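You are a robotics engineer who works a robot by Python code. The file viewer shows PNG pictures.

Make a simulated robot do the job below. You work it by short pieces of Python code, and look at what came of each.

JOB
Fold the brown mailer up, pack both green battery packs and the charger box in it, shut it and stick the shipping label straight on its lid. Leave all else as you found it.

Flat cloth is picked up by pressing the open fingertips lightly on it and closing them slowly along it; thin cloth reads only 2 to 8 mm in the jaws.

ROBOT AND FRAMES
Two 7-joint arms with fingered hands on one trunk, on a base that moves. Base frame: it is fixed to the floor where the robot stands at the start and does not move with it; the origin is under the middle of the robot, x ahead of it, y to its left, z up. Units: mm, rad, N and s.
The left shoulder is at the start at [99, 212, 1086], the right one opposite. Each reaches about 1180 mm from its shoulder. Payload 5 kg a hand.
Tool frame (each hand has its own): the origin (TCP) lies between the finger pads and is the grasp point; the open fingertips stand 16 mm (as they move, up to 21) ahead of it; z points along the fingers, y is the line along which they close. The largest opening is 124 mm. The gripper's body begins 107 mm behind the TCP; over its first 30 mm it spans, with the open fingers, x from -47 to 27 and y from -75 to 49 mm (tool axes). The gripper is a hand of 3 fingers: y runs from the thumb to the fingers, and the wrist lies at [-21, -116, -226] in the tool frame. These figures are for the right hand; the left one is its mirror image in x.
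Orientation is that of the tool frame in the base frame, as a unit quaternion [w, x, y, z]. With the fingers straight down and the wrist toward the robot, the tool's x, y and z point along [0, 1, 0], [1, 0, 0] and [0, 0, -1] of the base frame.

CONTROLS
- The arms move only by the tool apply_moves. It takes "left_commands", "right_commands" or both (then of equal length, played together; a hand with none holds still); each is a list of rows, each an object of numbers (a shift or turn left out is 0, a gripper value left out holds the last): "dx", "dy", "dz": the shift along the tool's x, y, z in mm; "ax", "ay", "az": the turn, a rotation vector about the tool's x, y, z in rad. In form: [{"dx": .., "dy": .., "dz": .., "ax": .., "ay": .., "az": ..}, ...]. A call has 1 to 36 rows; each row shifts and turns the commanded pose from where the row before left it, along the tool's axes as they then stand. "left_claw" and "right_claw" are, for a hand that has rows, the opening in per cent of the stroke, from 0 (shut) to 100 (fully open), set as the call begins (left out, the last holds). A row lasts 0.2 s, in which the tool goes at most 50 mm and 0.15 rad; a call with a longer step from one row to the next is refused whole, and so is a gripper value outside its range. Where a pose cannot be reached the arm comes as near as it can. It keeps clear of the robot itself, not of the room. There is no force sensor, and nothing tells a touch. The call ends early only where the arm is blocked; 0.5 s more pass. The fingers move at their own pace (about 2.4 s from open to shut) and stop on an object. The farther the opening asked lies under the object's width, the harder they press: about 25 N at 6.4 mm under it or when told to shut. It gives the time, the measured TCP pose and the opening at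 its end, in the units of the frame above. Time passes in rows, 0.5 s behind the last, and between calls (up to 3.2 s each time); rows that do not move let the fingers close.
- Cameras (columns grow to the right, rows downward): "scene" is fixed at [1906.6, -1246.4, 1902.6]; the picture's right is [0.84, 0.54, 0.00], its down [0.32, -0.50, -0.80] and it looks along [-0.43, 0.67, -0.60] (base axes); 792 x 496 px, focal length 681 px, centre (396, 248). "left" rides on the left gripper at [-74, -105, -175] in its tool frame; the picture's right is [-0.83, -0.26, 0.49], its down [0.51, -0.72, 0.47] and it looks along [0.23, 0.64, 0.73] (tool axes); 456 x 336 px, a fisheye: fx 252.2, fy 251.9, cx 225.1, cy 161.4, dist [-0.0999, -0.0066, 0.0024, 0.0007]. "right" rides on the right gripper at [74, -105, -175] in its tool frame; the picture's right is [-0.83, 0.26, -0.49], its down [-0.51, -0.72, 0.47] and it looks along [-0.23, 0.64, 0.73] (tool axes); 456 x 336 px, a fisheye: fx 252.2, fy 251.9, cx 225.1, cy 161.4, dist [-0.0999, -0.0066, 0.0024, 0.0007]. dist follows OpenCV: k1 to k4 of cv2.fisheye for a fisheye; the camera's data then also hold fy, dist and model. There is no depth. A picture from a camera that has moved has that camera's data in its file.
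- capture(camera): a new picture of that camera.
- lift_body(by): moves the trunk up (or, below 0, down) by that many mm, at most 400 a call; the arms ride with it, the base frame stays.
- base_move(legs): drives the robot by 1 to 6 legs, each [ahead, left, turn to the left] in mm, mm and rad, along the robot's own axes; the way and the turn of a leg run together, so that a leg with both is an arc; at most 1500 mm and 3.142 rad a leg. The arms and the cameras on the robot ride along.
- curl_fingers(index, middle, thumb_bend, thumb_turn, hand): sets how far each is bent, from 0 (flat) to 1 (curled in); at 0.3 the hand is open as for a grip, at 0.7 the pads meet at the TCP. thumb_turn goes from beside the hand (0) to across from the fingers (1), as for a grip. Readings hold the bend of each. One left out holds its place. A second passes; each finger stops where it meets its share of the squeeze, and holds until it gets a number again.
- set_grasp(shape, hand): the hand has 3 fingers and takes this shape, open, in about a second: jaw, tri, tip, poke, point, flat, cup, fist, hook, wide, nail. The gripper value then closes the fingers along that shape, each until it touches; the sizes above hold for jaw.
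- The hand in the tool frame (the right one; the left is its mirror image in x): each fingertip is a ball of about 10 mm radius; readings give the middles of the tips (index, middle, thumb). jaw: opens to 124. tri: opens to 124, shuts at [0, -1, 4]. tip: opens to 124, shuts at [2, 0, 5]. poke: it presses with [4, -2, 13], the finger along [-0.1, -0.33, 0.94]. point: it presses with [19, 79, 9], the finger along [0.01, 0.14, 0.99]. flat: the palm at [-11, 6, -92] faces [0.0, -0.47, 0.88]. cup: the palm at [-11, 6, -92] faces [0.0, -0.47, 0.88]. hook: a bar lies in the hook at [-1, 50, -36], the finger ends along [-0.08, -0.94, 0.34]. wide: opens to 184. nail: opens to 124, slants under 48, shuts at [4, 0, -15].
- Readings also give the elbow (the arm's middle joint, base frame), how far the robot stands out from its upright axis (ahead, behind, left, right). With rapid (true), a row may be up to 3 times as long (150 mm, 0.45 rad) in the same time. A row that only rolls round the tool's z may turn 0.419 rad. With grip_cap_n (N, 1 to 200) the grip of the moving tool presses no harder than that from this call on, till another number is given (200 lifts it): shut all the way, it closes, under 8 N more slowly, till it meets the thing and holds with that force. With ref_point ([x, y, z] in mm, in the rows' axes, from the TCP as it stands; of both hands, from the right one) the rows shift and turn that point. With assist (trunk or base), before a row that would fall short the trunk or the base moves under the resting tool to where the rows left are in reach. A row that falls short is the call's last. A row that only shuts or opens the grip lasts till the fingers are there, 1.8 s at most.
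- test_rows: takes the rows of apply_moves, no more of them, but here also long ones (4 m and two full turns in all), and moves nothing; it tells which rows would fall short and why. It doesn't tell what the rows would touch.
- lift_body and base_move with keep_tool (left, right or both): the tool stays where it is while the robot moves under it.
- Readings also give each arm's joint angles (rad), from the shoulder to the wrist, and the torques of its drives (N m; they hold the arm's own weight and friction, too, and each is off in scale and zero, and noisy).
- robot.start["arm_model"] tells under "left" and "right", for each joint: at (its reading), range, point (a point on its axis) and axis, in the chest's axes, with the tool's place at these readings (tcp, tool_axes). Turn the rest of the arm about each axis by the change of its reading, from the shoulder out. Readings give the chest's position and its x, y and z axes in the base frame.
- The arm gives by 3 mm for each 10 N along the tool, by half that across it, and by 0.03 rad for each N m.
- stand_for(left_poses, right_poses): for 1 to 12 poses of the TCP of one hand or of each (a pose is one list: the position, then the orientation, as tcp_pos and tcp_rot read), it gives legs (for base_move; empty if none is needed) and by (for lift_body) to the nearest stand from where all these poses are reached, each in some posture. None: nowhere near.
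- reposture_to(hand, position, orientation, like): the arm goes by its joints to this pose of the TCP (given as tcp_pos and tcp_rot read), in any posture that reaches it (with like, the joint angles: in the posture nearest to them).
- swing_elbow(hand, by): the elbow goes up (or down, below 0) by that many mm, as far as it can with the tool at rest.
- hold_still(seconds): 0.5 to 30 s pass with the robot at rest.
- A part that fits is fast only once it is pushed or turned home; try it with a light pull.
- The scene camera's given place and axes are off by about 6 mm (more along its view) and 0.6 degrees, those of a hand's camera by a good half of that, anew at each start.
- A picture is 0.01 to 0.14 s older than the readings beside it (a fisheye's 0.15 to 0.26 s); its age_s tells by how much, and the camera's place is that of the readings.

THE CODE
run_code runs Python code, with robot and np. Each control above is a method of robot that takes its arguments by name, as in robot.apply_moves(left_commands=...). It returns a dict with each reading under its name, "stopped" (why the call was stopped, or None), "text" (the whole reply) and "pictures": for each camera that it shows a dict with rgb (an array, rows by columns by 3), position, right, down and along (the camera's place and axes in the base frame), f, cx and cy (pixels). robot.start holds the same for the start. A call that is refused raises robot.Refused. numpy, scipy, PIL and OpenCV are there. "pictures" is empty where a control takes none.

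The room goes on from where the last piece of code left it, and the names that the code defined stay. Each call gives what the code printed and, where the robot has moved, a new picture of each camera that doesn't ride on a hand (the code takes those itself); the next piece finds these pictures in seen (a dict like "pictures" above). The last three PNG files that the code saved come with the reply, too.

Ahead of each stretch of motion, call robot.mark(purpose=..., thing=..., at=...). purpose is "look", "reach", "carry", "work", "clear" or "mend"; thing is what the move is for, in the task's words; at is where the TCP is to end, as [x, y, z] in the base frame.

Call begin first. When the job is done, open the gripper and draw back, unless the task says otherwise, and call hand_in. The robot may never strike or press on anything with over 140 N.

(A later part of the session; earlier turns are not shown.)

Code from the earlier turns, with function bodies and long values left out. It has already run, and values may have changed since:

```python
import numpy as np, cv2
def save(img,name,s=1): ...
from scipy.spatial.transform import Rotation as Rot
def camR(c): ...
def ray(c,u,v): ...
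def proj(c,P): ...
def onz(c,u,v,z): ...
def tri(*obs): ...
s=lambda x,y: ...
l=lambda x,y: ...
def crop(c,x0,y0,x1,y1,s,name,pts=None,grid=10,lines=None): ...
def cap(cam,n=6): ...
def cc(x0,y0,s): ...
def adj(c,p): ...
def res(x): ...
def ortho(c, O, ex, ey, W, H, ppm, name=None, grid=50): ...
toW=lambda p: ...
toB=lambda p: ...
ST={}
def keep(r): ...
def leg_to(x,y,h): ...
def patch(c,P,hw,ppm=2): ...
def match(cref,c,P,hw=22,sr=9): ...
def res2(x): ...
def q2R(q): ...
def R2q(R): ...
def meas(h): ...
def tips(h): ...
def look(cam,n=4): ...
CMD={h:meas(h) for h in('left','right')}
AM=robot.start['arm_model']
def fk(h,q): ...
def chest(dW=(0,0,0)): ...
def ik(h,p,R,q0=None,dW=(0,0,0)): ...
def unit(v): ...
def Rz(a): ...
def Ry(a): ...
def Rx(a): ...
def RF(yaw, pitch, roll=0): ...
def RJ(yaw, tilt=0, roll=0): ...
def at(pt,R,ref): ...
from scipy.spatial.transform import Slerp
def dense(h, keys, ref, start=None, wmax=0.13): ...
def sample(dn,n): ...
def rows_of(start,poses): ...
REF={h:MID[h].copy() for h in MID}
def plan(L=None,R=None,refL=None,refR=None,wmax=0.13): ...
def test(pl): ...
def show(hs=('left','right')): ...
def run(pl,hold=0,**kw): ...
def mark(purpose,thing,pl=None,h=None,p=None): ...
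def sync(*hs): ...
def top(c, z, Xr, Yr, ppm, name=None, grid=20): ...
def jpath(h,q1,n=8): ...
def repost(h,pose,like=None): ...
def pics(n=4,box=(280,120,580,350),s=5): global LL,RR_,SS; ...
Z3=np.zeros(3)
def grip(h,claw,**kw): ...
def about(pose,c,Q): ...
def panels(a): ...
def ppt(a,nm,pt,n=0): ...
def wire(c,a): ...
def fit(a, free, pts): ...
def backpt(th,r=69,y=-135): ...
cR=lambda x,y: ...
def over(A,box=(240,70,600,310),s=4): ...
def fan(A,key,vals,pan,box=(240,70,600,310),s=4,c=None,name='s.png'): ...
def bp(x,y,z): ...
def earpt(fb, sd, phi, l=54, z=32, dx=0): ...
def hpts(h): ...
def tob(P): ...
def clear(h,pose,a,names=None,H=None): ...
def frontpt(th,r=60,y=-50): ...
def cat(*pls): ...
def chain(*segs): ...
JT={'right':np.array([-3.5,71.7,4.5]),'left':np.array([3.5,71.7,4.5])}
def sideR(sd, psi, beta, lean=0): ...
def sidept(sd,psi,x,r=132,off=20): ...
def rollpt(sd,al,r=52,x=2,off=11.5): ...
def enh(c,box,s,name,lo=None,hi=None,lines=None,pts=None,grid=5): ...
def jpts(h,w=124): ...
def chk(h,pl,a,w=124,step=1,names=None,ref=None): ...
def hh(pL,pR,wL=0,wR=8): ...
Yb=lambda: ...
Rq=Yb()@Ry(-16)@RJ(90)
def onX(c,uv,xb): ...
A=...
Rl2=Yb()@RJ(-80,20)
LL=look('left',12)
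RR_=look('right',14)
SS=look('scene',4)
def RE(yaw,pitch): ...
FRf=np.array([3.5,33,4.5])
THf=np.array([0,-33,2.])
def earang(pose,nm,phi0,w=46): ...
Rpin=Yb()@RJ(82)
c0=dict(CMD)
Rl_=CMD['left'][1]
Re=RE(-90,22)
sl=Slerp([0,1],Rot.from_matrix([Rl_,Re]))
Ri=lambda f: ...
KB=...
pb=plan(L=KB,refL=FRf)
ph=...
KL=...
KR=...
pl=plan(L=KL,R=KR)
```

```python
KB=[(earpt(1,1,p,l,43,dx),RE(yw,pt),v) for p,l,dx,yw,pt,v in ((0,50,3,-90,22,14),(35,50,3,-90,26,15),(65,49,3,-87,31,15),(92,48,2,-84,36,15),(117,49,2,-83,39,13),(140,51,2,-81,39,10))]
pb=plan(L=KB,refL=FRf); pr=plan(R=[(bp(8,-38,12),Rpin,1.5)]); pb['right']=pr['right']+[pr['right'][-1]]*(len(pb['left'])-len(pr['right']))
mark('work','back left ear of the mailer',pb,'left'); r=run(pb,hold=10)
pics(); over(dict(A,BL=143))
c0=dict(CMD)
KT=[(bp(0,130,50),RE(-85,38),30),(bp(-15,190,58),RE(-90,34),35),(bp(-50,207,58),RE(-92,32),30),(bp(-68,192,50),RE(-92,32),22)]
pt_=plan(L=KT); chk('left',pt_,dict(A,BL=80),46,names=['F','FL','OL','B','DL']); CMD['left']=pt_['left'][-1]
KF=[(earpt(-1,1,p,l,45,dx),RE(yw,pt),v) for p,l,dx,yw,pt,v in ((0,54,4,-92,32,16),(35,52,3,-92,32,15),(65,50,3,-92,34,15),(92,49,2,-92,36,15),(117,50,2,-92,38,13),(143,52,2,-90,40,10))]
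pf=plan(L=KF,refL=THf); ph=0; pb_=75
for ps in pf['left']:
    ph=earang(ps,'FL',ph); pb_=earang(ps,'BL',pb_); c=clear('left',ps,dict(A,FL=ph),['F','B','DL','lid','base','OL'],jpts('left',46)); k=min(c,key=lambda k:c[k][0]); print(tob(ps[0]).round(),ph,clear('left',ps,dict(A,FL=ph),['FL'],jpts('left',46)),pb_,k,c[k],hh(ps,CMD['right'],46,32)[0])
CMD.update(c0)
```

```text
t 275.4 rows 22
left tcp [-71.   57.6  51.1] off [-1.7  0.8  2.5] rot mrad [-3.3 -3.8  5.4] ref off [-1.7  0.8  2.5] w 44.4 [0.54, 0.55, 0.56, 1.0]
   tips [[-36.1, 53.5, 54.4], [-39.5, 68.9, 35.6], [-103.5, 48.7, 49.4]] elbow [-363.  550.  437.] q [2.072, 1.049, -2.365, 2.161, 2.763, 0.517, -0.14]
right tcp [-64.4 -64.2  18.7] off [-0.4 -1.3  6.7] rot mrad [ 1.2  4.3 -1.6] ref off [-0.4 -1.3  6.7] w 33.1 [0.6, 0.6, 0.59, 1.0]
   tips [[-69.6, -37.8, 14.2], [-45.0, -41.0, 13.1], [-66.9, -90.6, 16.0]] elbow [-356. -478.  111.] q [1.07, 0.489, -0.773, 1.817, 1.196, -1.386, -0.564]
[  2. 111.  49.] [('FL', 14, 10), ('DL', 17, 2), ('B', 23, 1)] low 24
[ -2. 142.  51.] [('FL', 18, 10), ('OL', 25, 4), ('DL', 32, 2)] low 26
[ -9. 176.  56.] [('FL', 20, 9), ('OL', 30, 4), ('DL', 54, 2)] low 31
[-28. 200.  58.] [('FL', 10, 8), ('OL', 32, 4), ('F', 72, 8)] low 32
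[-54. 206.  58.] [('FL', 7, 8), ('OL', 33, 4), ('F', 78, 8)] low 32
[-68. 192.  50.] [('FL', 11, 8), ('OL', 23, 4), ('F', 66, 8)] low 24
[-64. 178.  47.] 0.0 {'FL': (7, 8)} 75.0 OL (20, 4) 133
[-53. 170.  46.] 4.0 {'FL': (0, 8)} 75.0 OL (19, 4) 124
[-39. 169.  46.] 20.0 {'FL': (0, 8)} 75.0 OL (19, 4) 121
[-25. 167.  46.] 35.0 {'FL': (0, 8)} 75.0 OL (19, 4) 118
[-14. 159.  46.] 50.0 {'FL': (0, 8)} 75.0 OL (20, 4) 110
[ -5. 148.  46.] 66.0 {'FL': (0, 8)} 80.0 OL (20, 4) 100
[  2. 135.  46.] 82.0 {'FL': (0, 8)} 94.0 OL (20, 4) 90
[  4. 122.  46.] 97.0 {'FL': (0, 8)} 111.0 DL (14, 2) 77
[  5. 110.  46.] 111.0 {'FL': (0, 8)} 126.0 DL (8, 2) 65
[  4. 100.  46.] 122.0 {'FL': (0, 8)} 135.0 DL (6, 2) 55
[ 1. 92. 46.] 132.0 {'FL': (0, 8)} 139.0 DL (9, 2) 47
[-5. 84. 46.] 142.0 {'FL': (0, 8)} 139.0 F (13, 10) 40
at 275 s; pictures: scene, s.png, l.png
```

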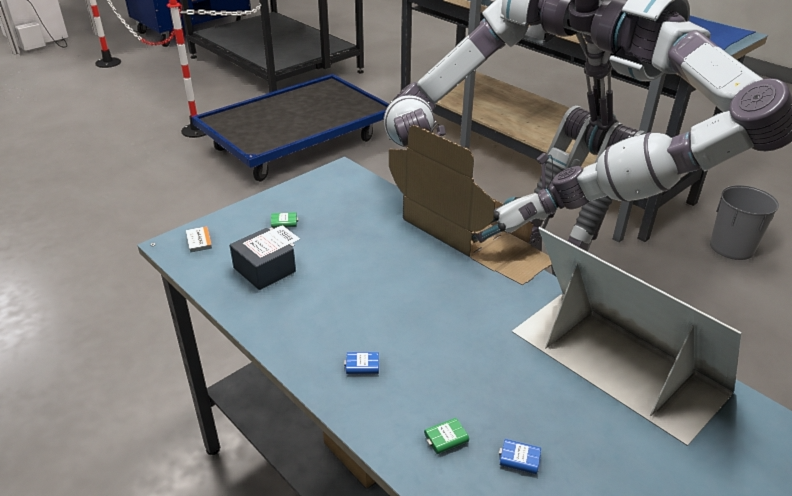

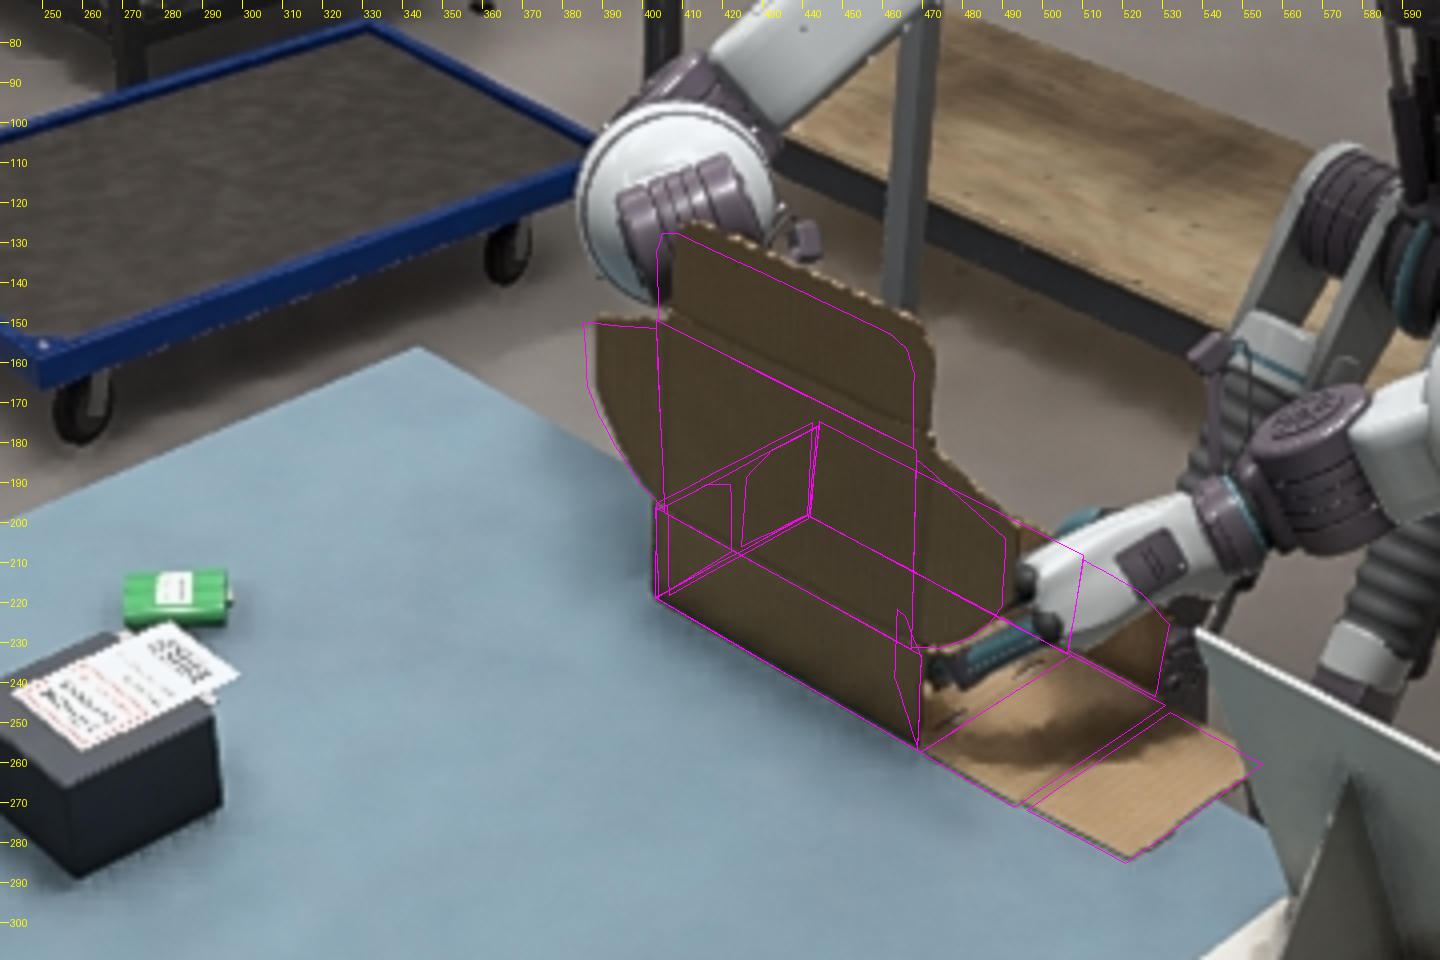

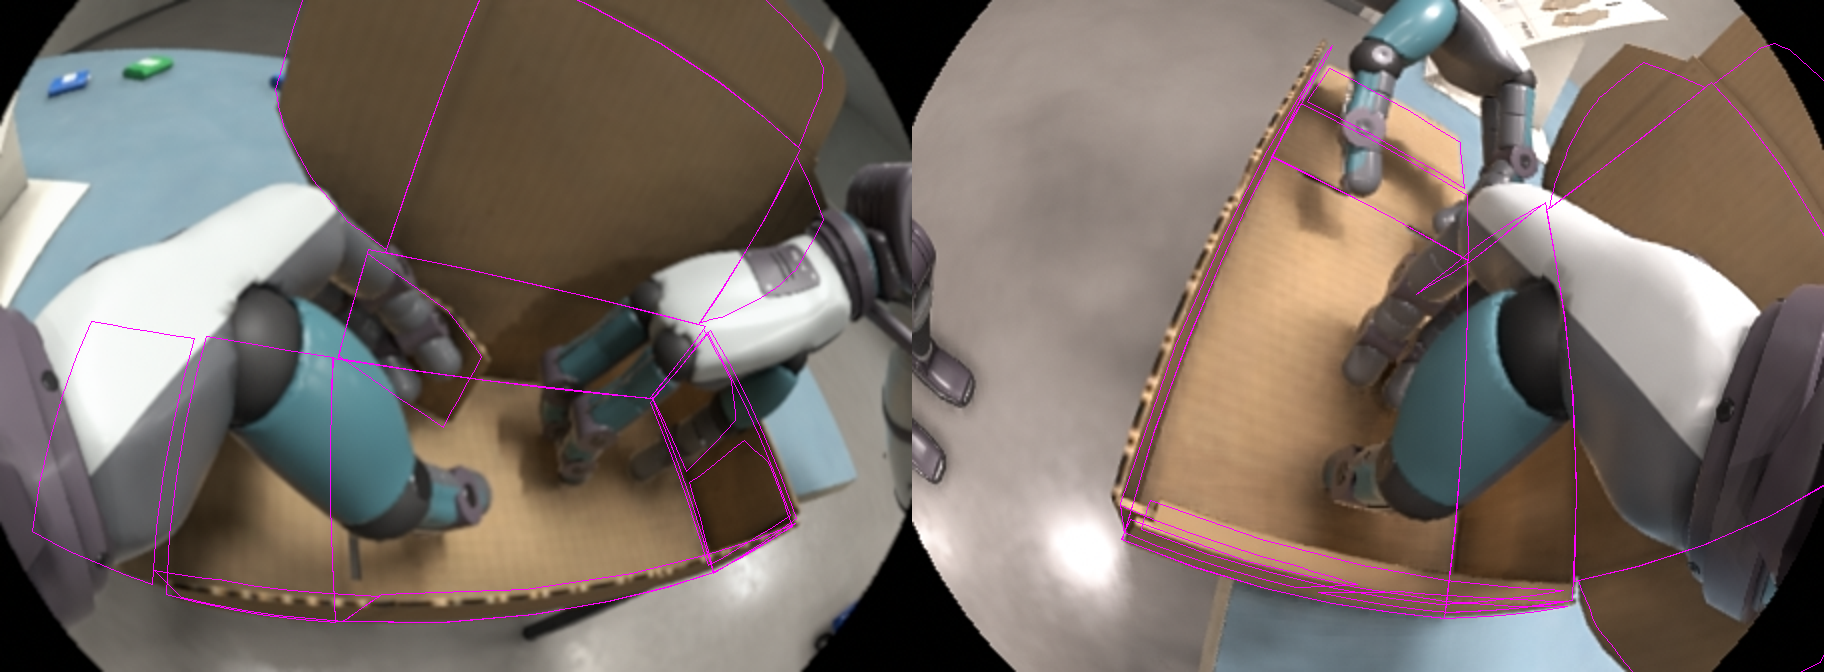

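```python
A.update(B=90,BL=80)
c0=dict(CMD)
KT=[(bp(-2,130,50),RE(-82,38),30),(bp(-15,192,58),RE(-86,34),35),(bp(-50,210,58),RE(-88,32),30),(bp(-68,192,50),RE(-88,32),22)]
pt_=plan(L=KT); chk('left',pt_,A,46,names=['F','FL','OL','B','DL']); CMD['left']=pt_['left'][-1]
KF=[(earpt(-1,1,p,l,45,dx),RE(yw,pt),v) for p,l,dx,yw,pt,v in ((0,54,4,-88,32,16),(35,52,3,-88,32,15),(65,50,3,-87,34,15),(92,48,3,-86,36,15),(117,48,3,-85,39,13),(146,53,2,-85,42,10))]
pf=plan(L=KF,refL=THf); ph=0; pb_=75
for ps in pf['left']:
    ph=earang(ps,'FL',ph); pb_=earang(ps,'BL',pb_); c=clear('left',ps,dict(A,FL=ph),['F','B','DL','lid','base','OL'],jpts('left',46)); k=min(c,key=lambda k:c[k][0]); print(tob(ps[0]).round(),ph,clear('left',ps,dict(A,FL=ph),['FL'],jpts('left',46)),pb_,k,c[k],hh(ps,CMD['right'],46,32)[0])
CMD.update(c0); test(cat(pt_,pf)); print(np.array(AM['left']['range']).round(2).tolist())
```

```text
[  1. 108.  49.] [('FL', 12, 10), ('DL', 14, 2), ('B', 21, 1)] low 24
[ -3. 134.  50.] [('FL', 12, 10), ('OL', 24, 4), ('DL', 27, 2)] low 25
[ -7. 164.  54.] [('FL', 18, 9), ('OL', 28, 4), ('DL', 46, 2)] low 29
[-15. 193.  58.] [('FL', 20, 8), ('OL', 32, 4), ('DL', 66, 1)] low 32
[-37. 207.  58.] [('FL', 6, 8), ('OL', 34, 4), ('F', 76, 8)] low 32
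[-59. 207.  56.] [('FL', 8, 8), ('OL', 33, 4), ('F', 77, 8)] low 30
[-68. 192.  50.] [('FL', 11, 8), ('OL', 23, 4), ('F', 64, 8)] low 24
[-63. 178.  47.] 0.0 {'FL': (6, 8)} 75.0 OL (20, 4) 136
[-51. 172.  46.] 7.0 {'FL': (0, 8)} 75.0 OL (19, 4) 128
[-37. 171.  46.] 22.0 {'FL': (0, 8)} 75.0 OL (19, 4) 125
[-23. 168.  46.] 37.0 {'FL': (0, 8)} 75.0 OL (19, 4) 122
[-12. 160.  46.] 53.0 {'FL': (0, 8)} 75.0 OL (20, 4) 114
[ -4. 149.  46.] 69.0 {'FL': (0, 8)} 75.0 OL (20, 4) 105
[  1. 136.  46.] 85.0 {'FL': (0, 8)} 89.0 OL (20, 4) 94
[  2. 123.  46.] 101.0 {'FL': (0, 8)} 106.0 DL (18, 2) 81
[  1. 111.  46.] 115.0 {'FL': (0, 8)} 121.0 DL (12, 2) 70
[  1. 102.  46.] 126.0 {'FL': (0, 8)} 131.0 DL (9, 2) 60
[-2. 93. 46.] 135.0 {'FL': (0, 8)} 136.0 DL (10, 2) 51
[-6. 84. 46.] 145.0 {'FL': (0, 8)} 139.0 F (7, 10) 43
19 rows: every row is in reach
left fingertips at the last pose, as now bent (base frame): [[1313.0, 78.0, 902.0], [1330.0, 76.0, 883.0], [1330.0, 144.0, 896.0]]
[[-1.15, 2.97], [-0.4, 2.57], [-2.57, 2.57], [0.03, 2.51], [-2.86, 2.86], [-2.01, 2.01], [-3.0, 3.0]]
at 275 s; pictures: scene
```

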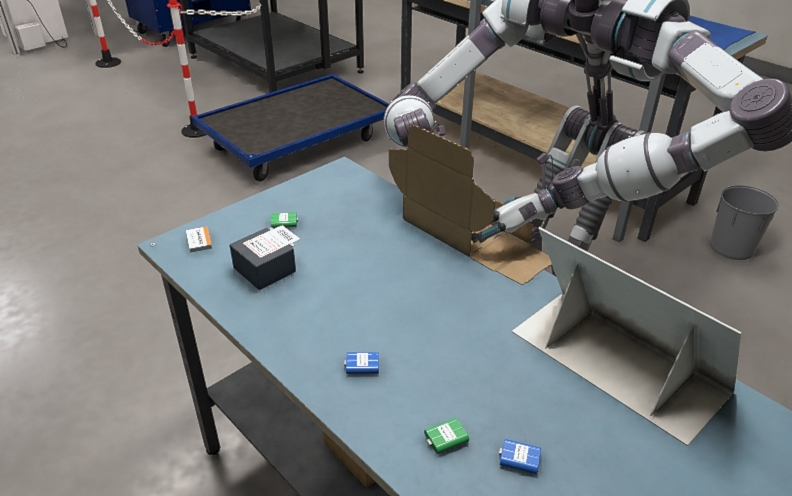

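```python
KT=[(bp(-2,130,50),RE(-82,38),30),(bp(-12,195,58),RE(-86,34),35),(bp(-50,215,58),RE(-88,32),30),(bp(-70,192,50),RE(-88,32),22)]
pt_=plan(L=KT); mark('reach','front left ear of the mailer',pt_); r=run(pt_)
if not r['stopped']:
    pf=plan(L=KF,refL=THf); mark('work','front left ear of the mailer',pf); r=run(pf,hold=15)
pics(); over(dict(A,BL=139,FL=145))
```

```text
t 278.8 rows 7
left tcp [-144.3  165.9   52.3] off [-0.3 -0.5  2.3] rot mrad [ 6.5 -4.   4.9] ref off [-0.3 -0.5  2.3] w 44.0 [0.55, 0.55, 0.56, 1.0]
   tips [[-110.4, 158.7, 57.4], [-111.5, 171.6, 36.3], [-177.6, 160.9, 51.0]] elbow [-560.  620.  356.] q [0.888, 1.436, -1.117, 2.14, 2.292, 0.007, 0.012]
t 284.6 rows 27
left tcp [-77.4  59.1  48.2] off [1.8 0.1 1.9] rot mrad [ 0.8 -8.6  4. ] ref off [1.8 0.1 1.9] w 43.7 [0.55, 0.55, 0.57, 1.0]
   tips [[-44.1, 53.2, 51.3], [-45.1, 69.1, 33.3], [-110.4, 52.7, 46.2]] elbow [-371.  554.  434.] q [2.063, 1.068, -2.334, 2.157, 2.864, 0.449, -0.312]
at 285 s; pictures: scene, s.png, l.png
```

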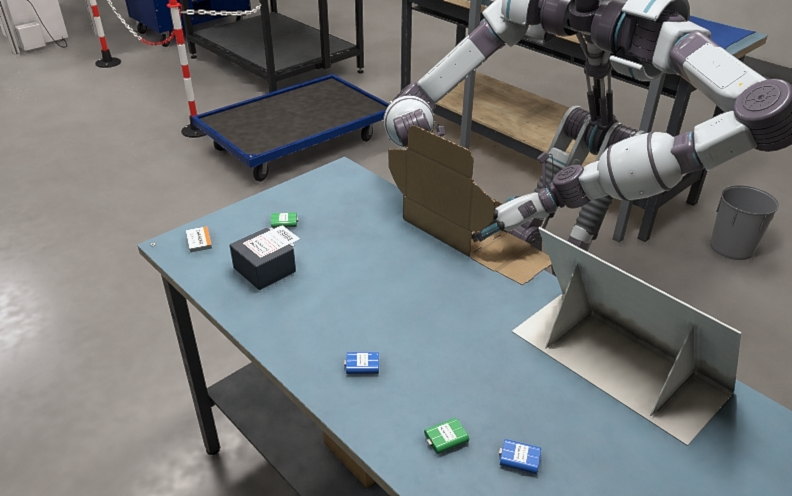

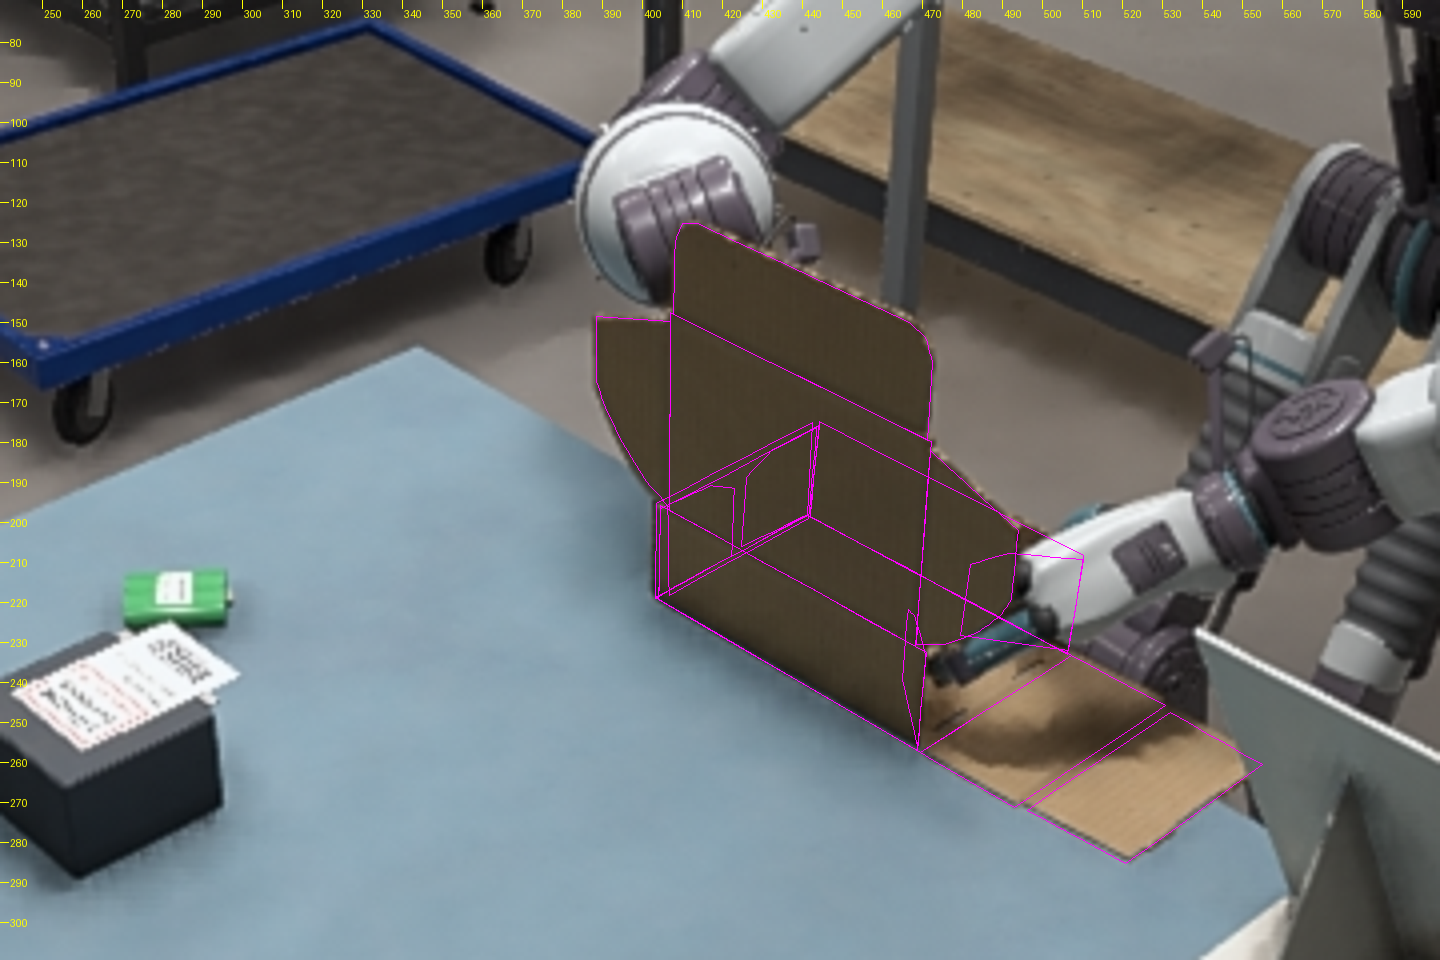

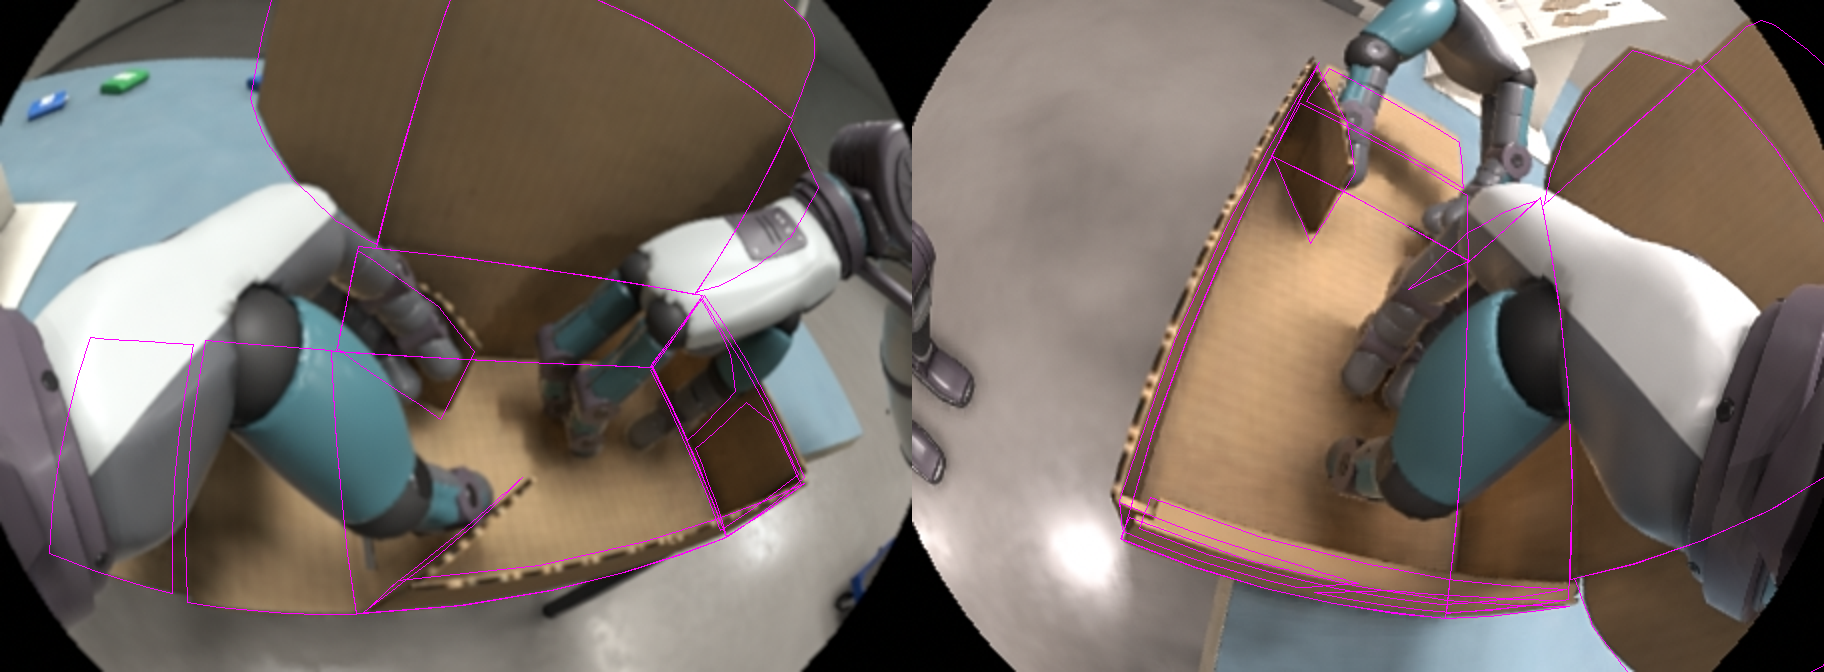

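```python
A.update(FL=85,BL=85)
c0=dict(CMD)
KN=[(bp(-14,152,52),RE(-87,34),28),(bp(-68,150,57),RE(-88,28),28),(bp(-66,112,58),RE(-88,28),20),(bp(-54,108,58),RE(-88,28),5)]
pn=plan(L=KN); chk('left',pn,dict(A,FL=120),46,names=['F','OL','B','DL','BL']); CMD['left']=pn['left'][-1]
b0=40
appL=[(bp(-75,150,62),RE(-88,26),22),(bp(-128,225,-22),sideR(1,10,b0+5),45),(bp(-60,250,-32),sideR(1,0,b0),30)]
pa=plan(L=appL,refL=JT['left']); 
print('JT now',tob(CMD['left'][0]+CMD['left'][1]@JT['left']))
CMD.update(c0)
def trace(h,pls,step=2,q=None):
    q=ST[h+'_joint angles'] if q is None else q
    for p,R in pls[::step]:
        q,e,pts=ik(h,p,R,q); print(tob(p).round(),q.round(2),round(e,1),'elbow',pts[3].round(),'wrist',pts[5].round())
    return q
CMD['left']=pn['left'][-1]
pa=chain(dict(L=[(bp(-72,150,60),RE(-88,26),20),(bp(-115,190,45),RE(-86,22),40)]),dict(L=appL[1:],refL=JT['left'])); chk('left',pa,A,110,step=2,names=['F','FL','OL','IL'],ref=JT['left']); CMD['left']=pa['left'][-1]
arcL=[(sidept(1,psi,x),sideR(1,psi,beta),v) for psi,beta,x,v in ((5,b0,-58,12),(20,b0+8,-54,16),(35,b0+18,-49,20),(55,72,-38,22),(75,84,-22,22),(90,90,-10,20))]
pc=plan(L=arcL,refL=JT['left']); chk('left',pc,A,124,step=2,names=['F','lid','DL','tuck'],ref=JT['left'])
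CMD.update(c0); al=cat(pn,pa,pc); test(al); q=trace('left',al['left'],3)
```

```text
[ -7. 109.  48.] [('BL', -10, 1), ('DL', 17, 2), ('F', 19, 9)] low 23
[ -8. 135.  49.] [('BL', -5, 0), ('OL', 23, 4), ('DL', 28, 2)] low 24
[-19. 152.  53.] [('BL', 11, 0), ('OL', 26, 4), ('F', 31, 8)] low 27
[-44. 152.  55.] [('BL', 15, 0), ('F', 20, 8), ('OL', 28, 4)] low 29
[-68. 150.  57.] [('F', 26, 8), ('OL', 30, 4), ('BL', 33, 0)] low 31
[-67. 132.  58.] [('F', 13, 8), ('BL', 28, 0), ('OL', 31, 4)] low 31
[-66. 114.  58.] [('F', 9, 8), ('BL', 20, 1), ('OL', 31, 4)] low 32
[-63. 110.  58.] [('F', 5, 8), ('BL', 15, 5), ('OL', 31, 4)] low 32
[-59. 108.  58.] [('F', 1, 8), ('BL', 10, 5), ('OL', 32, 4)] low 32
[-54. 108.  58.] [('F', -4, 8), ('BL', 7, 5), ('OL', 32, 4)] low 32
JT now [ 17.7 108.2  52.8]
[  4. 143.  55.] [('FL', 4, 0), ('OL', 33, 4), ('F', 46, 8)] low 34
[-43. 192.  40.] [('OL', 18, 4), ('IL', 19, 4), ('FL', 56, 0)] low 18
[-76. 193.  30.] [('OL', 7, 4), ('IL', 9, 4), ('F', 59, 0)] low -9
[-99. 196.  20.] [('OL', 14, 4), ('IL', 17, 4), ('F', 67, 0)] low -50
[-114.  200.   10.] [('OL', 26, 4), ('IL', 28, 4), ('F', 78, 0)] low -88
[-123.  205.    1.] [('OL', 34, 4), ('IL', 35, 4), ('F', 88, 0)] low -135
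[-127.  212.   -8.] [('IL', 39, 4), ('OL', 41, 4), ('F', 96, 0)] low -177
[-128.  219.  -16.] [('IL', 41, 4), ('OL', 47, 4), ('F', 104, 0)] low -214
[-114.  232.  -26.] [('IL', 34, 4), ('OL', 50, 4), ('F', 110, 0)] low -252
[-60. 250. -32.] [('IL', 18, 5), ('OL', 47, 0), ('F', 118, 0)] low -278
[-58. 253.  -9.] [('F', 116, 0), ('DL', 193, 4), ('lid', 203, 0)] low -241
[-55. 252.  19.] [('F', 116, 0), ('DL', 173, 4), ('lid', 191, 4)] low -166
[-51. 245.  47.] [('F', 112, 0), ('DL', 153, 4), ('lid', 176, 4)] low -89
[-46. 233.  71.] [('F', 103, 0), ('DL', 131, 4), ('lid', 160, 4)] low -48
[-40. 216.  92.] [('F', 90, 0), ('DL', 110, 4), ('lid', 141, 4)] low -4
[-31. 195. 110.] [('F', 80, 0), ('DL', 90, 4), ('lid', 119, 4)] low 40
[-21. 170. 124.] [('F', 73, 0), ('DL', 74, 4), ('lid', 94, 4)] low 83
[-10. 140. 132.] [('DL', 62, 6), ('lid', 66, 6), ('F', 72, 0)] low 122
46 rows: every row is in reach
left fingertips at the last pose, as now bent (base frame): [[1425.0, 104.0, 984.0], [1418.0, 80.0, 984.0], [1487.0, 80.0, 985.0]]
[ -7. 109.  48.] [ 2.   1.1 -2.3  2.1  2.8  0.3 -0.3] 0.0 elbow [-402.  573.  425.] wrist [-211.  260.  176.]
[-44. 152.  55.] [ 1.5  1.4 -1.8  2.1  2.3  0.1  0.1] 0.0 elbow [-504.  611.  368.] wrist [-244.  324.  152.]
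[-66. 114.  58.] [ 1.5  1.3 -1.8  2.2  2.3  0.2  0.1] 0.0 elbow [-494.  606.  357.] wrist [-264.  292.  145.]
[-54. 108.  58.] [ 1.5  1.3 -1.8  2.2  2.3  0.2  0.1] 0.0 elbow [-482.  602.  355.] wrist [-252.  286.  145.]
[-87. 167.  56.] [ 1.6  1.4 -1.9  2.1  1.5  0.2  0.9] 0.0 elbow [-531.  620.  381.] wrist [-289.  348.  129.]
[-147.  190.   18.] [ 1.4  1.4 -2.   2.1  1.4  0.6  0.7] 0.0 elbow [-555.  623.  373.] wrist [-370.  364.   65.]
[-170.  195.  -21.] [ 1.3  1.4 -2.   2.1  1.3  0.9  0.4] 0.0 elbow [-533.  613.  337.] wrist [-410.  361.   -7.]
[-169.  206.  -54.] [ 1.2  1.2 -2.   1.9  1.2  1.2  0.1] 0.0 elbow [-508.  594.  292.] wrist [-413.  368.  -77.]
[-152.  223.  -80.] [ 1.1  1.1 -2.   1.7  1.1  1.4 -0.1] 0.0 elbow [-486.  571.  250.] wrist [-387.  384. -139.]
[-120.  240.  -97.] [ 1.1  1.  -1.9  1.5  1.   1.7 -0.2] 0.0 elbow [-465.  541.  207.] wrist [-346.  394. -193.]
[-65. 256. -92.] [ 1.1  1.  -1.9  1.4  1.1  1.7 -0.1] 0.0 elbow [-449.  526.  195.] wrist [-300.  395. -201.]
[-61. 273. -49.] [ 1.2  1.1 -1.9  1.5  0.9  1.4 -0.1] 0.0 elbow [-468.  574.  273.] wrist [-278.  450. -107.]
[-54. 282.   1.] [ 1.5  1.3 -1.9  1.7  0.6  1.1  0.1] 0.0 elbow [-502.  608.  352.] wrist [-233.  488.   22.]
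[-45. 275.  51.] [ 1.8  1.4 -2.   1.8  0.1  0.8  0.7] 0.0 elbow [-519.  618.  399.] wrist [-178.  475.  154.]
[-30. 252.  98.] [ 2.1  1.3 -2.1  1.9 -0.5  0.8  1.4] 0.0 elbow [-479.  608.  442.] wrist [-120.  411.  272.]
[-14. 212. 136.] [ 2.4  1.1 -2.3  1.9 -0.8  0.8  2. ] 0.0 elbow [-391.  557.  526.] wrist [-67. 303. 362.]
at 285 s; pictures: scene
```

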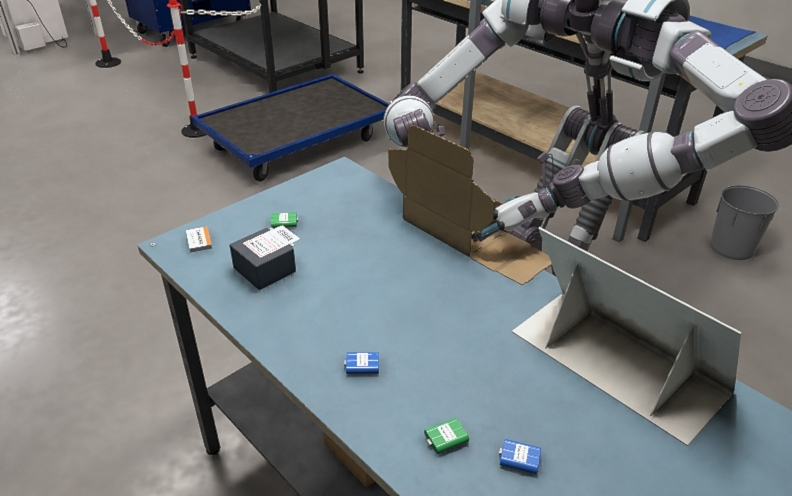

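```python
pn=plan(L=KN); mark('work','front wall of the mailer',pn); r=run(pn,hold=2)
pics(); over(dict(A,F=90,FL=112,BL=85))
```

```text
t 287.4 rows 12
left tcp [-126.9   82.8   60.2] off [0.3 0.3 2.2] rot mrad [ 2.1 -8.1  3.1] ref off [0.3 0.3 2.2] w 45.1 [0.55, 0.55, 0.56, 1.0]
   tips [[-93.7, 75.4, 65.6], [-93.7, 87.4, 44.0], [-161.8, 78.2, 58.2]] elbow [-476.  602.  367.] q [1.613, 1.293, -1.901, 2.168, 2.244, 0.225, 0.169]
at 287 s; pictures: scene, s.png, l.png
```

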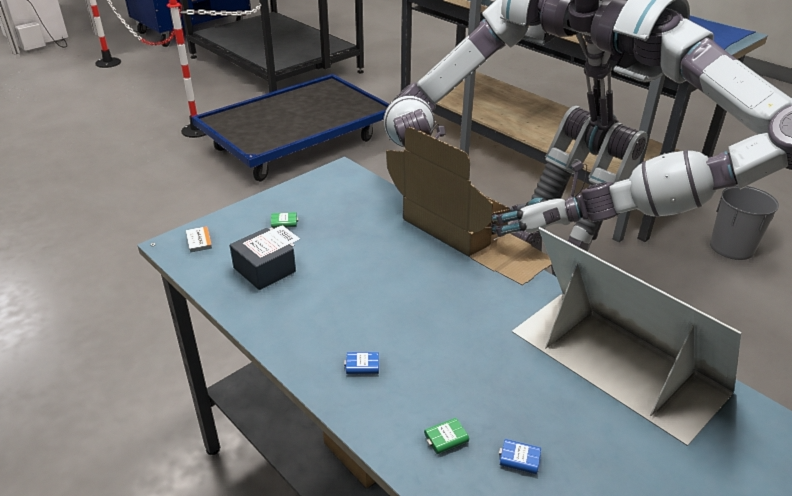

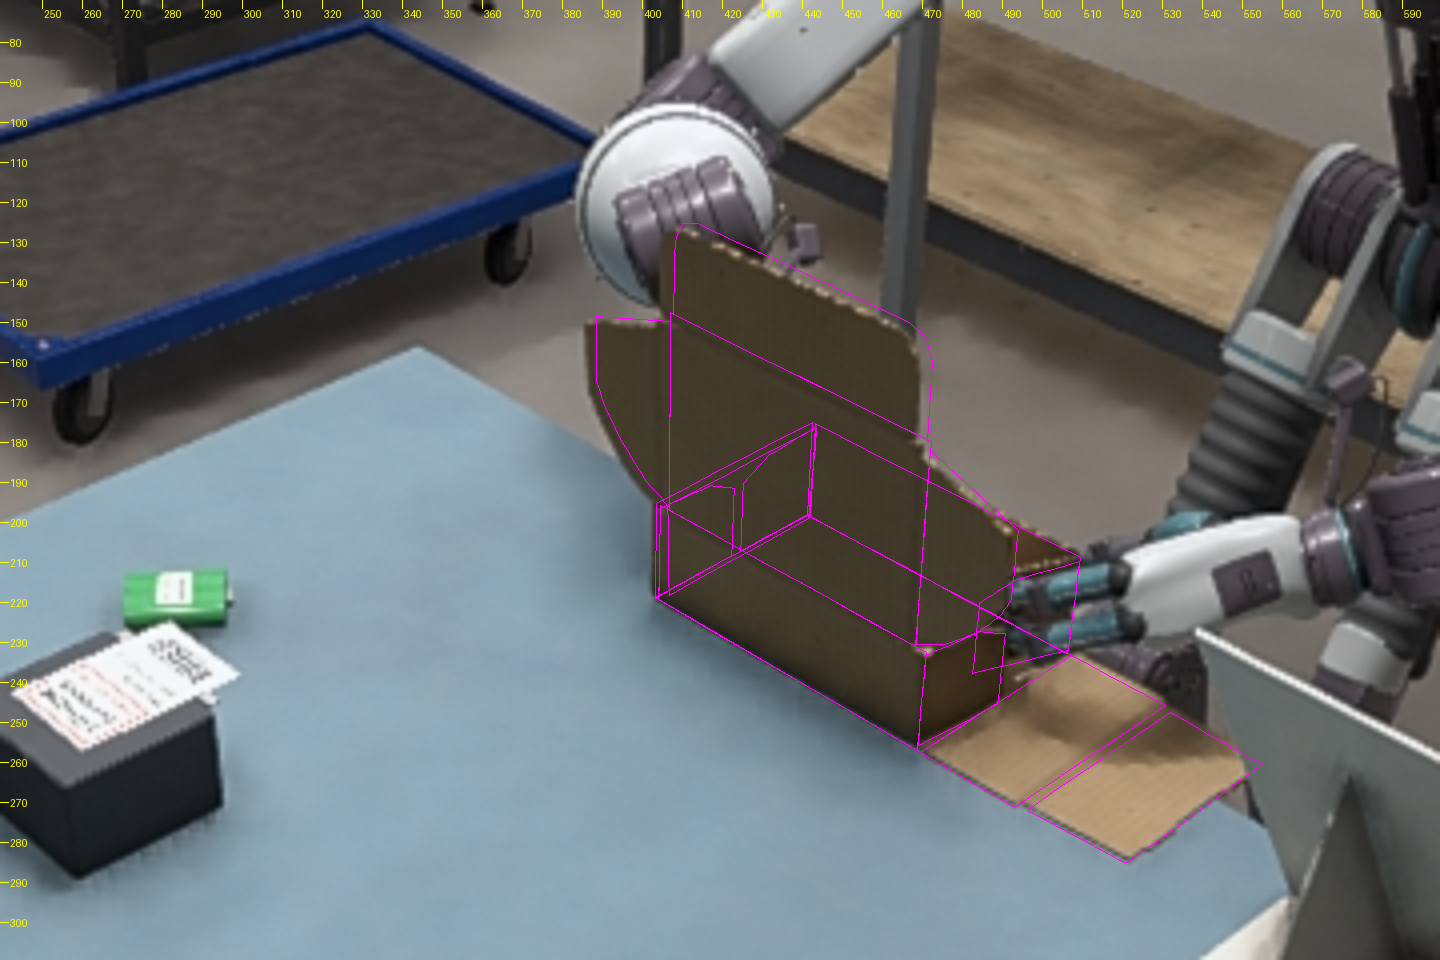

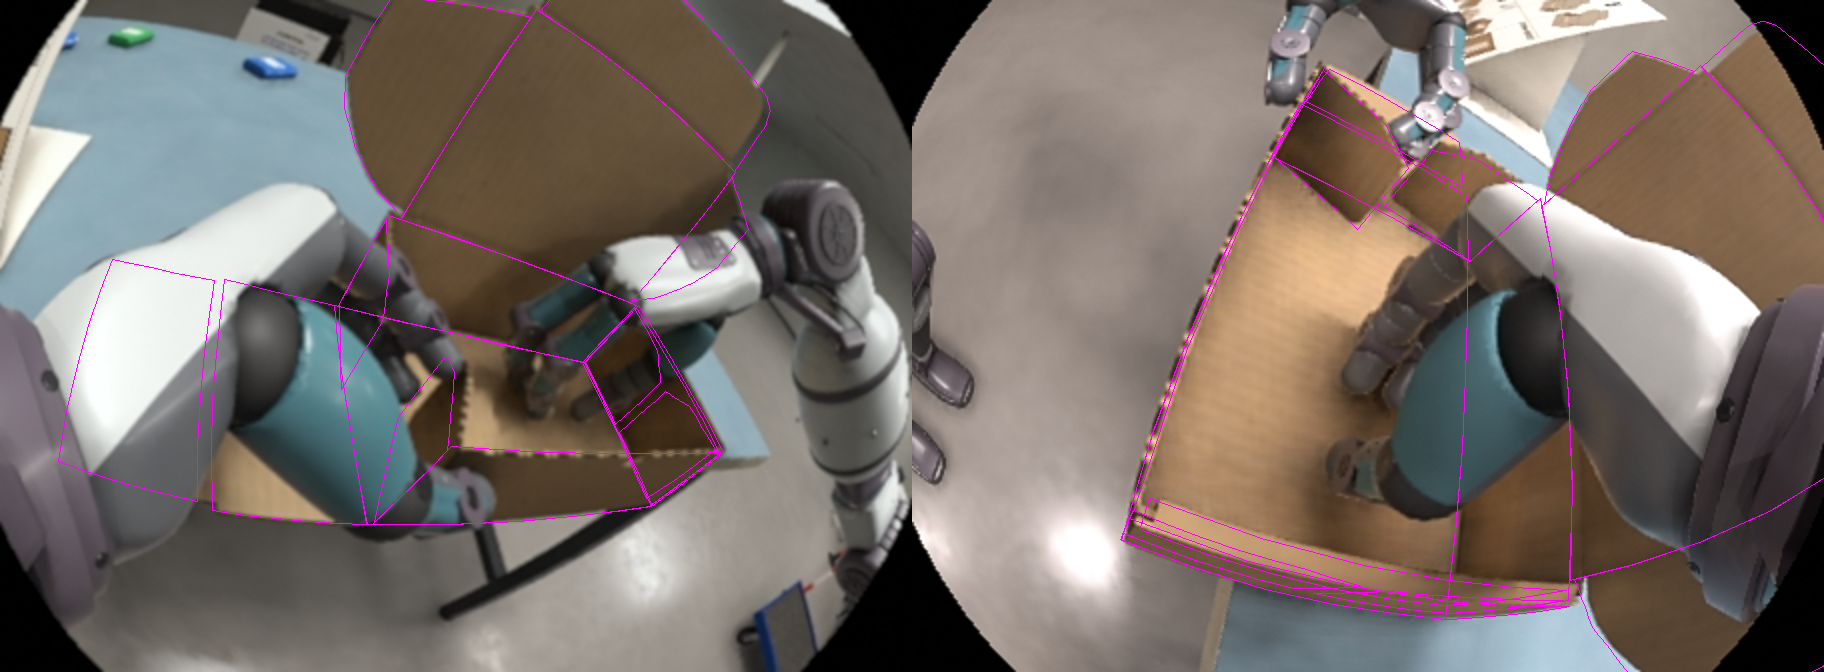

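```python
A.update(B=87.5,F=88.5)
c0=dict(CMD)
pa=chain(dict(L=[(bp(-70,150,62),RE(-88,26),20),(bp(-125,185,58),RE(-86,22),40)]),dict(L=[(bp(-125,228,-24),sideR(1,10,b0+5),45),(bp(-58,250,-36),sideR(1,0,b0),30)],refL=FRf)); chk('left',pa,A,46,step=2,names=['F','FL','OL','IL'],ref=FRf); CMD['left']=pa['left'][-1]
Rs_L=Yb()@Ry(-8)@RJ(-90); Rq_L=Yb()@Ry(-16)@RJ(-90)
arcL=[(sidept(1,psi,x,off=24),sideR(1,psi,beta),v) for psi,beta,x,v in ((5,b0,-56,12),(20,b0+8,-53,16),(35,b0+18,-49,20),(55,68,-40,22),(75,78,-26,22),(90,82,-18,20))]+[(bp(-16,119,131),Rs_L,16)]
pc=plan(L=arcL,refL=FRf); chk('left',pc,A,46,step=3,names=['F','lid','DL','tuck'],ref=FRf); CMD['left']=pc['left'][-1]
rollL=[(rollpt(1,a,50,x),Yb()@Ry(-t)@RJ(-90),14) for a,x,t in ((45,-16,9),(70,-17,10),(95,-18,12),(117,-20,13))]+[(bp(-22,75,46),Rq_L,11),(bp(-22,80,30),Rq_L,8),(bp(-22,83,24),Rq_L,5)]
pr_=plan(L=rollL,refL=FRf)
for ps in pr_['left']: print(tob(ps[0]+ps[1]@FRf).round(),tob(ps[0]+ps[1]@THf).round(),hh(ps,CMD['right'],46,32),clear('left',ps,dict(A,OL=90),['F','OL','lid','DL'],jpts('left',46)))
print([clear('right',CMD['right'],dict(A,OL=90,IL=a),['IL'],jpts('right',32)) for a in (70,90,110,130)])
CMD.update(c0); test(cat(pa,pc,pr_))
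```

```text
[-34. 143.  57.] [('FL', 5, 0), ('F', 21, 8), ('OL', 35, 4)] low 36
[-92. 184.  53.] [('OL', 33, 4), ('IL', 37, 4), ('F', 53, 0)] low 31
[-105.  186.   40.] [('OL', 28, 4), ('IL', 32, 4), ('F', 58, 0)] low 19
[-114.  189.   28.] [('OL', 26, 4), ('IL', 30, 4), ('F', 66, 0)] low -14
[-120.  195.   16.] [('OL', 26, 4), ('IL', 29, 4), ('F', 75, 0)] low -57
[-123.  202.    5.] [('OL', 29, 4), ('IL', 31, 4), ('F', 83, 0)] low -99
[-125.  211.   -6.] [('IL', 33, 4), ('OL', 35, 4), ('F', 92, 0)] low -140
[-125.  221.  -17.] [('IL', 35, 4), ('OL', 42, 4), ('F', 101, 0)] low -176
[-112.  234.  -28.] [('IL', 30, 4), ('OL', 48, 0), ('F', 109, 0)] low -215
[-58. 250. -36.] [('IL', 10, 5), ('OL', 45, 0), ('FL', 117, 0)] low -243
[-56. 254. -13.] [('F', 117, 0), ('DL', 198, 4), ('lid', 206, 0)] low -206
[-52. 251.  30.] [('F', 117, 0), ('DL', 168, 4), ('lid', 187, 4)] low -90
[-47. 235.  69.] [('F', 104, 0), ('DL', 137, 4), ('lid', 163, 4)] low 10
[-36. 205. 103.] [('F', 83, 0), ('DL', 105, 4), ('lid', 134, 4)] low 62
[-23. 166. 127.] [('F', 70, 0), ('DL', 82, 4), ('lid', 98, 5)] low 107
[-16. 119. 131.] [('F', 62, 0), ('lid', 76, 4), ('DL', 76, 4)] low 119
[-16. 106. 129.] [-20. 172. 131.] (77, 5, 3) {'F': (60, 0), 'lid': (75, 4), 'DL': (75, 4), 'OL': (42, 0)}
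[-16.  94. 125.] [-20. 160. 127.] (64, 5, 3) {'F': (57, 0), 'lid': (75, 4), 'DL': (76, 4), 'OL': (42, 0)}
[-16.  83. 118.] [-20. 149. 119.] (52, 5, 3) {'F': (52, 0), 'lid': (75, 4), 'DL': (79, 4), 'OL': (40, 8)}
[-17.  75. 107.] [-21. 141. 109.] (40, 5, 3) {'F': (46, 0), 'lid': (75, 4), 'DL': (82, 4), 'OL': (27, 8)}
[-18.  69.  95.] [-21. 135.  97.] (32, 5, 3) {'F': (40, 0), 'lid': (75, 4), 'DL': (84, 4), 'OL': (14, 8)}
[-18.  67.  83.] [-22. 133.  84.] (27, 6, 3) {'F': (37, 0), 'lid': (75, 4), 'DL': (85, 4), 'OL': (4, 8)}
[-20.  68.  69.] [-24. 134.  71.] (24, 6, 3) {'F': (30, 1), 'lid': (76, 4), 'DL': (85, 4), 'OL': (3, 8)}
[-21.  70.  59.] [-25. 136.  61.] (24, 6, 3) {'F': (26, 1), 'lid': (79, 4), 'DL': (87, 4), 'OL': (5, 8)}
[-22.  74.  49.] [-26. 140.  51.] (28, 5, 2) {'F': (24, 2), 'lid': (81, 4), 'DL': (88, 4), 'OL': (9, 8)}
[-22.  76.  41.] [-26. 142.  43.] (29, 5, 2) {'F': (19, 2), 'lid': (84, 4), 'DL': (90, 4), 'OL': (11, 8)}
[-22.  79.  34.] [-26. 145.  35.] (30, 5, 2) {'F': (16, 2), 'lid': (85, 5), 'DL': (92, 4), 'OL': (13, 8)}
[-22.  81.  28.] [-26. 147.  30.] (29, 6, 2) {'F': (15, 2), 'lid': (86, 5), 'DL': (94, 4), 'OL': (16, 8)}
[-22.  83.  24.] [-26. 149.  25.] (30, 6, 2) {'F': (15, 2), 'lid': (87, 5), 'DL': (94, 5), 'OL': (18, 8)}
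[{'IL': (30, 3)}, {'IL': (16, 2)}, {'IL': (15, 2)}, {'IL': (37, 2)}]
50 rows: every row is in reach
left fingertips at the last pose, as now bent (base frame): [[1334.0, 137.0, 872.0], [1328.0, 114.0, 879.0], [1398.0, 113.0, 876.0]]
at 287 s; pictures: scene
```

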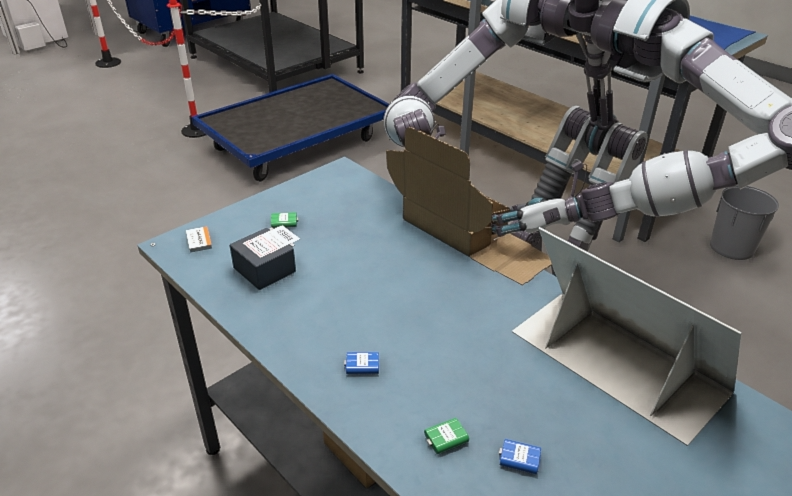

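```python
FRf=np.array([3.5,36.5,4.5]); THf=np.array([0,-36.5,2.])
pa=chain(dict(L=[(bp(-70,152,62),RE(-88,26),20),(bp(-125,185,58),RE(-86,22),40)]),dict(L=[(bp(-125,228,-24),sideR(1,10,b0+5),45),(bp(-58,250,-36),sideR(1,0,b0),30)],refL=FRf))
mark('reach','left side wall of the mailer',pa); r=run(pa,left_claw=43); REF['left']=FRf
if not r['stopped']:
    pc=plan(L=arcL[:3]); mark('work','left side wall of the mailer',pc); r=run(pc)
show(['right']); pics(); over(dict(A,OL=27,IL=12))
```

```text
t 292.3 rows 21
left tcp [-139.5  227.3  -66.9] off [-1.3  2.6  5.6] rot mrad [ 2.6 -7.8 -1.3] ref off [-1.3  2.6  5.6] w 52.6 [0.52, 0.52, 0.53, 1.0]
   tips [[-142.0, 216.9, -29.6], [-125.6, 235.0, -28.9], [-135.2, 224.3, -103.8]] elbow [-475.  536.  194.] q [0.972, 1.011, -1.691, 1.435, 1.037, 1.625, -0.084]
t 294.2 rows 7
left tcp [-131.4  239.1   28.4] off [-2.5  0.1  1.1] rot mrad [ 3.9 -8.   3.2] ref off [-2.6  0.   1.1] w 52.9 [0.52, 0.53, 0.53, 1.0]
   tips [[-136.6, 210.2, 53.6], [-114.9, 221.6, 61.2], [-128.5, 257.0, -4.1]] elbow [-523.  612.  353.] q [1.333, 1.372, -1.73, 1.768, 0.534, 0.979, 0.18]
right tcp [-63.4 -62.2  17.4] off [0.6 0.7 5.4] rot mrad [2.7 3.  1.2] ref off [0.6 0.7 5.4] w 30.9 [0.63, 0.61, 0.6, 1.0]
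   tips [[-69.6, -40.6, 13.5], [-44.1, -38.8, 13.6], [-65.7, -84.3, 15.1]] elbow [-355. -474.  111.] q [1.07, 0.489, -0.771, 1.817, 1.196, -1.384, -0.564]
at 294 s; pictures: scene, s.png, l.png
```

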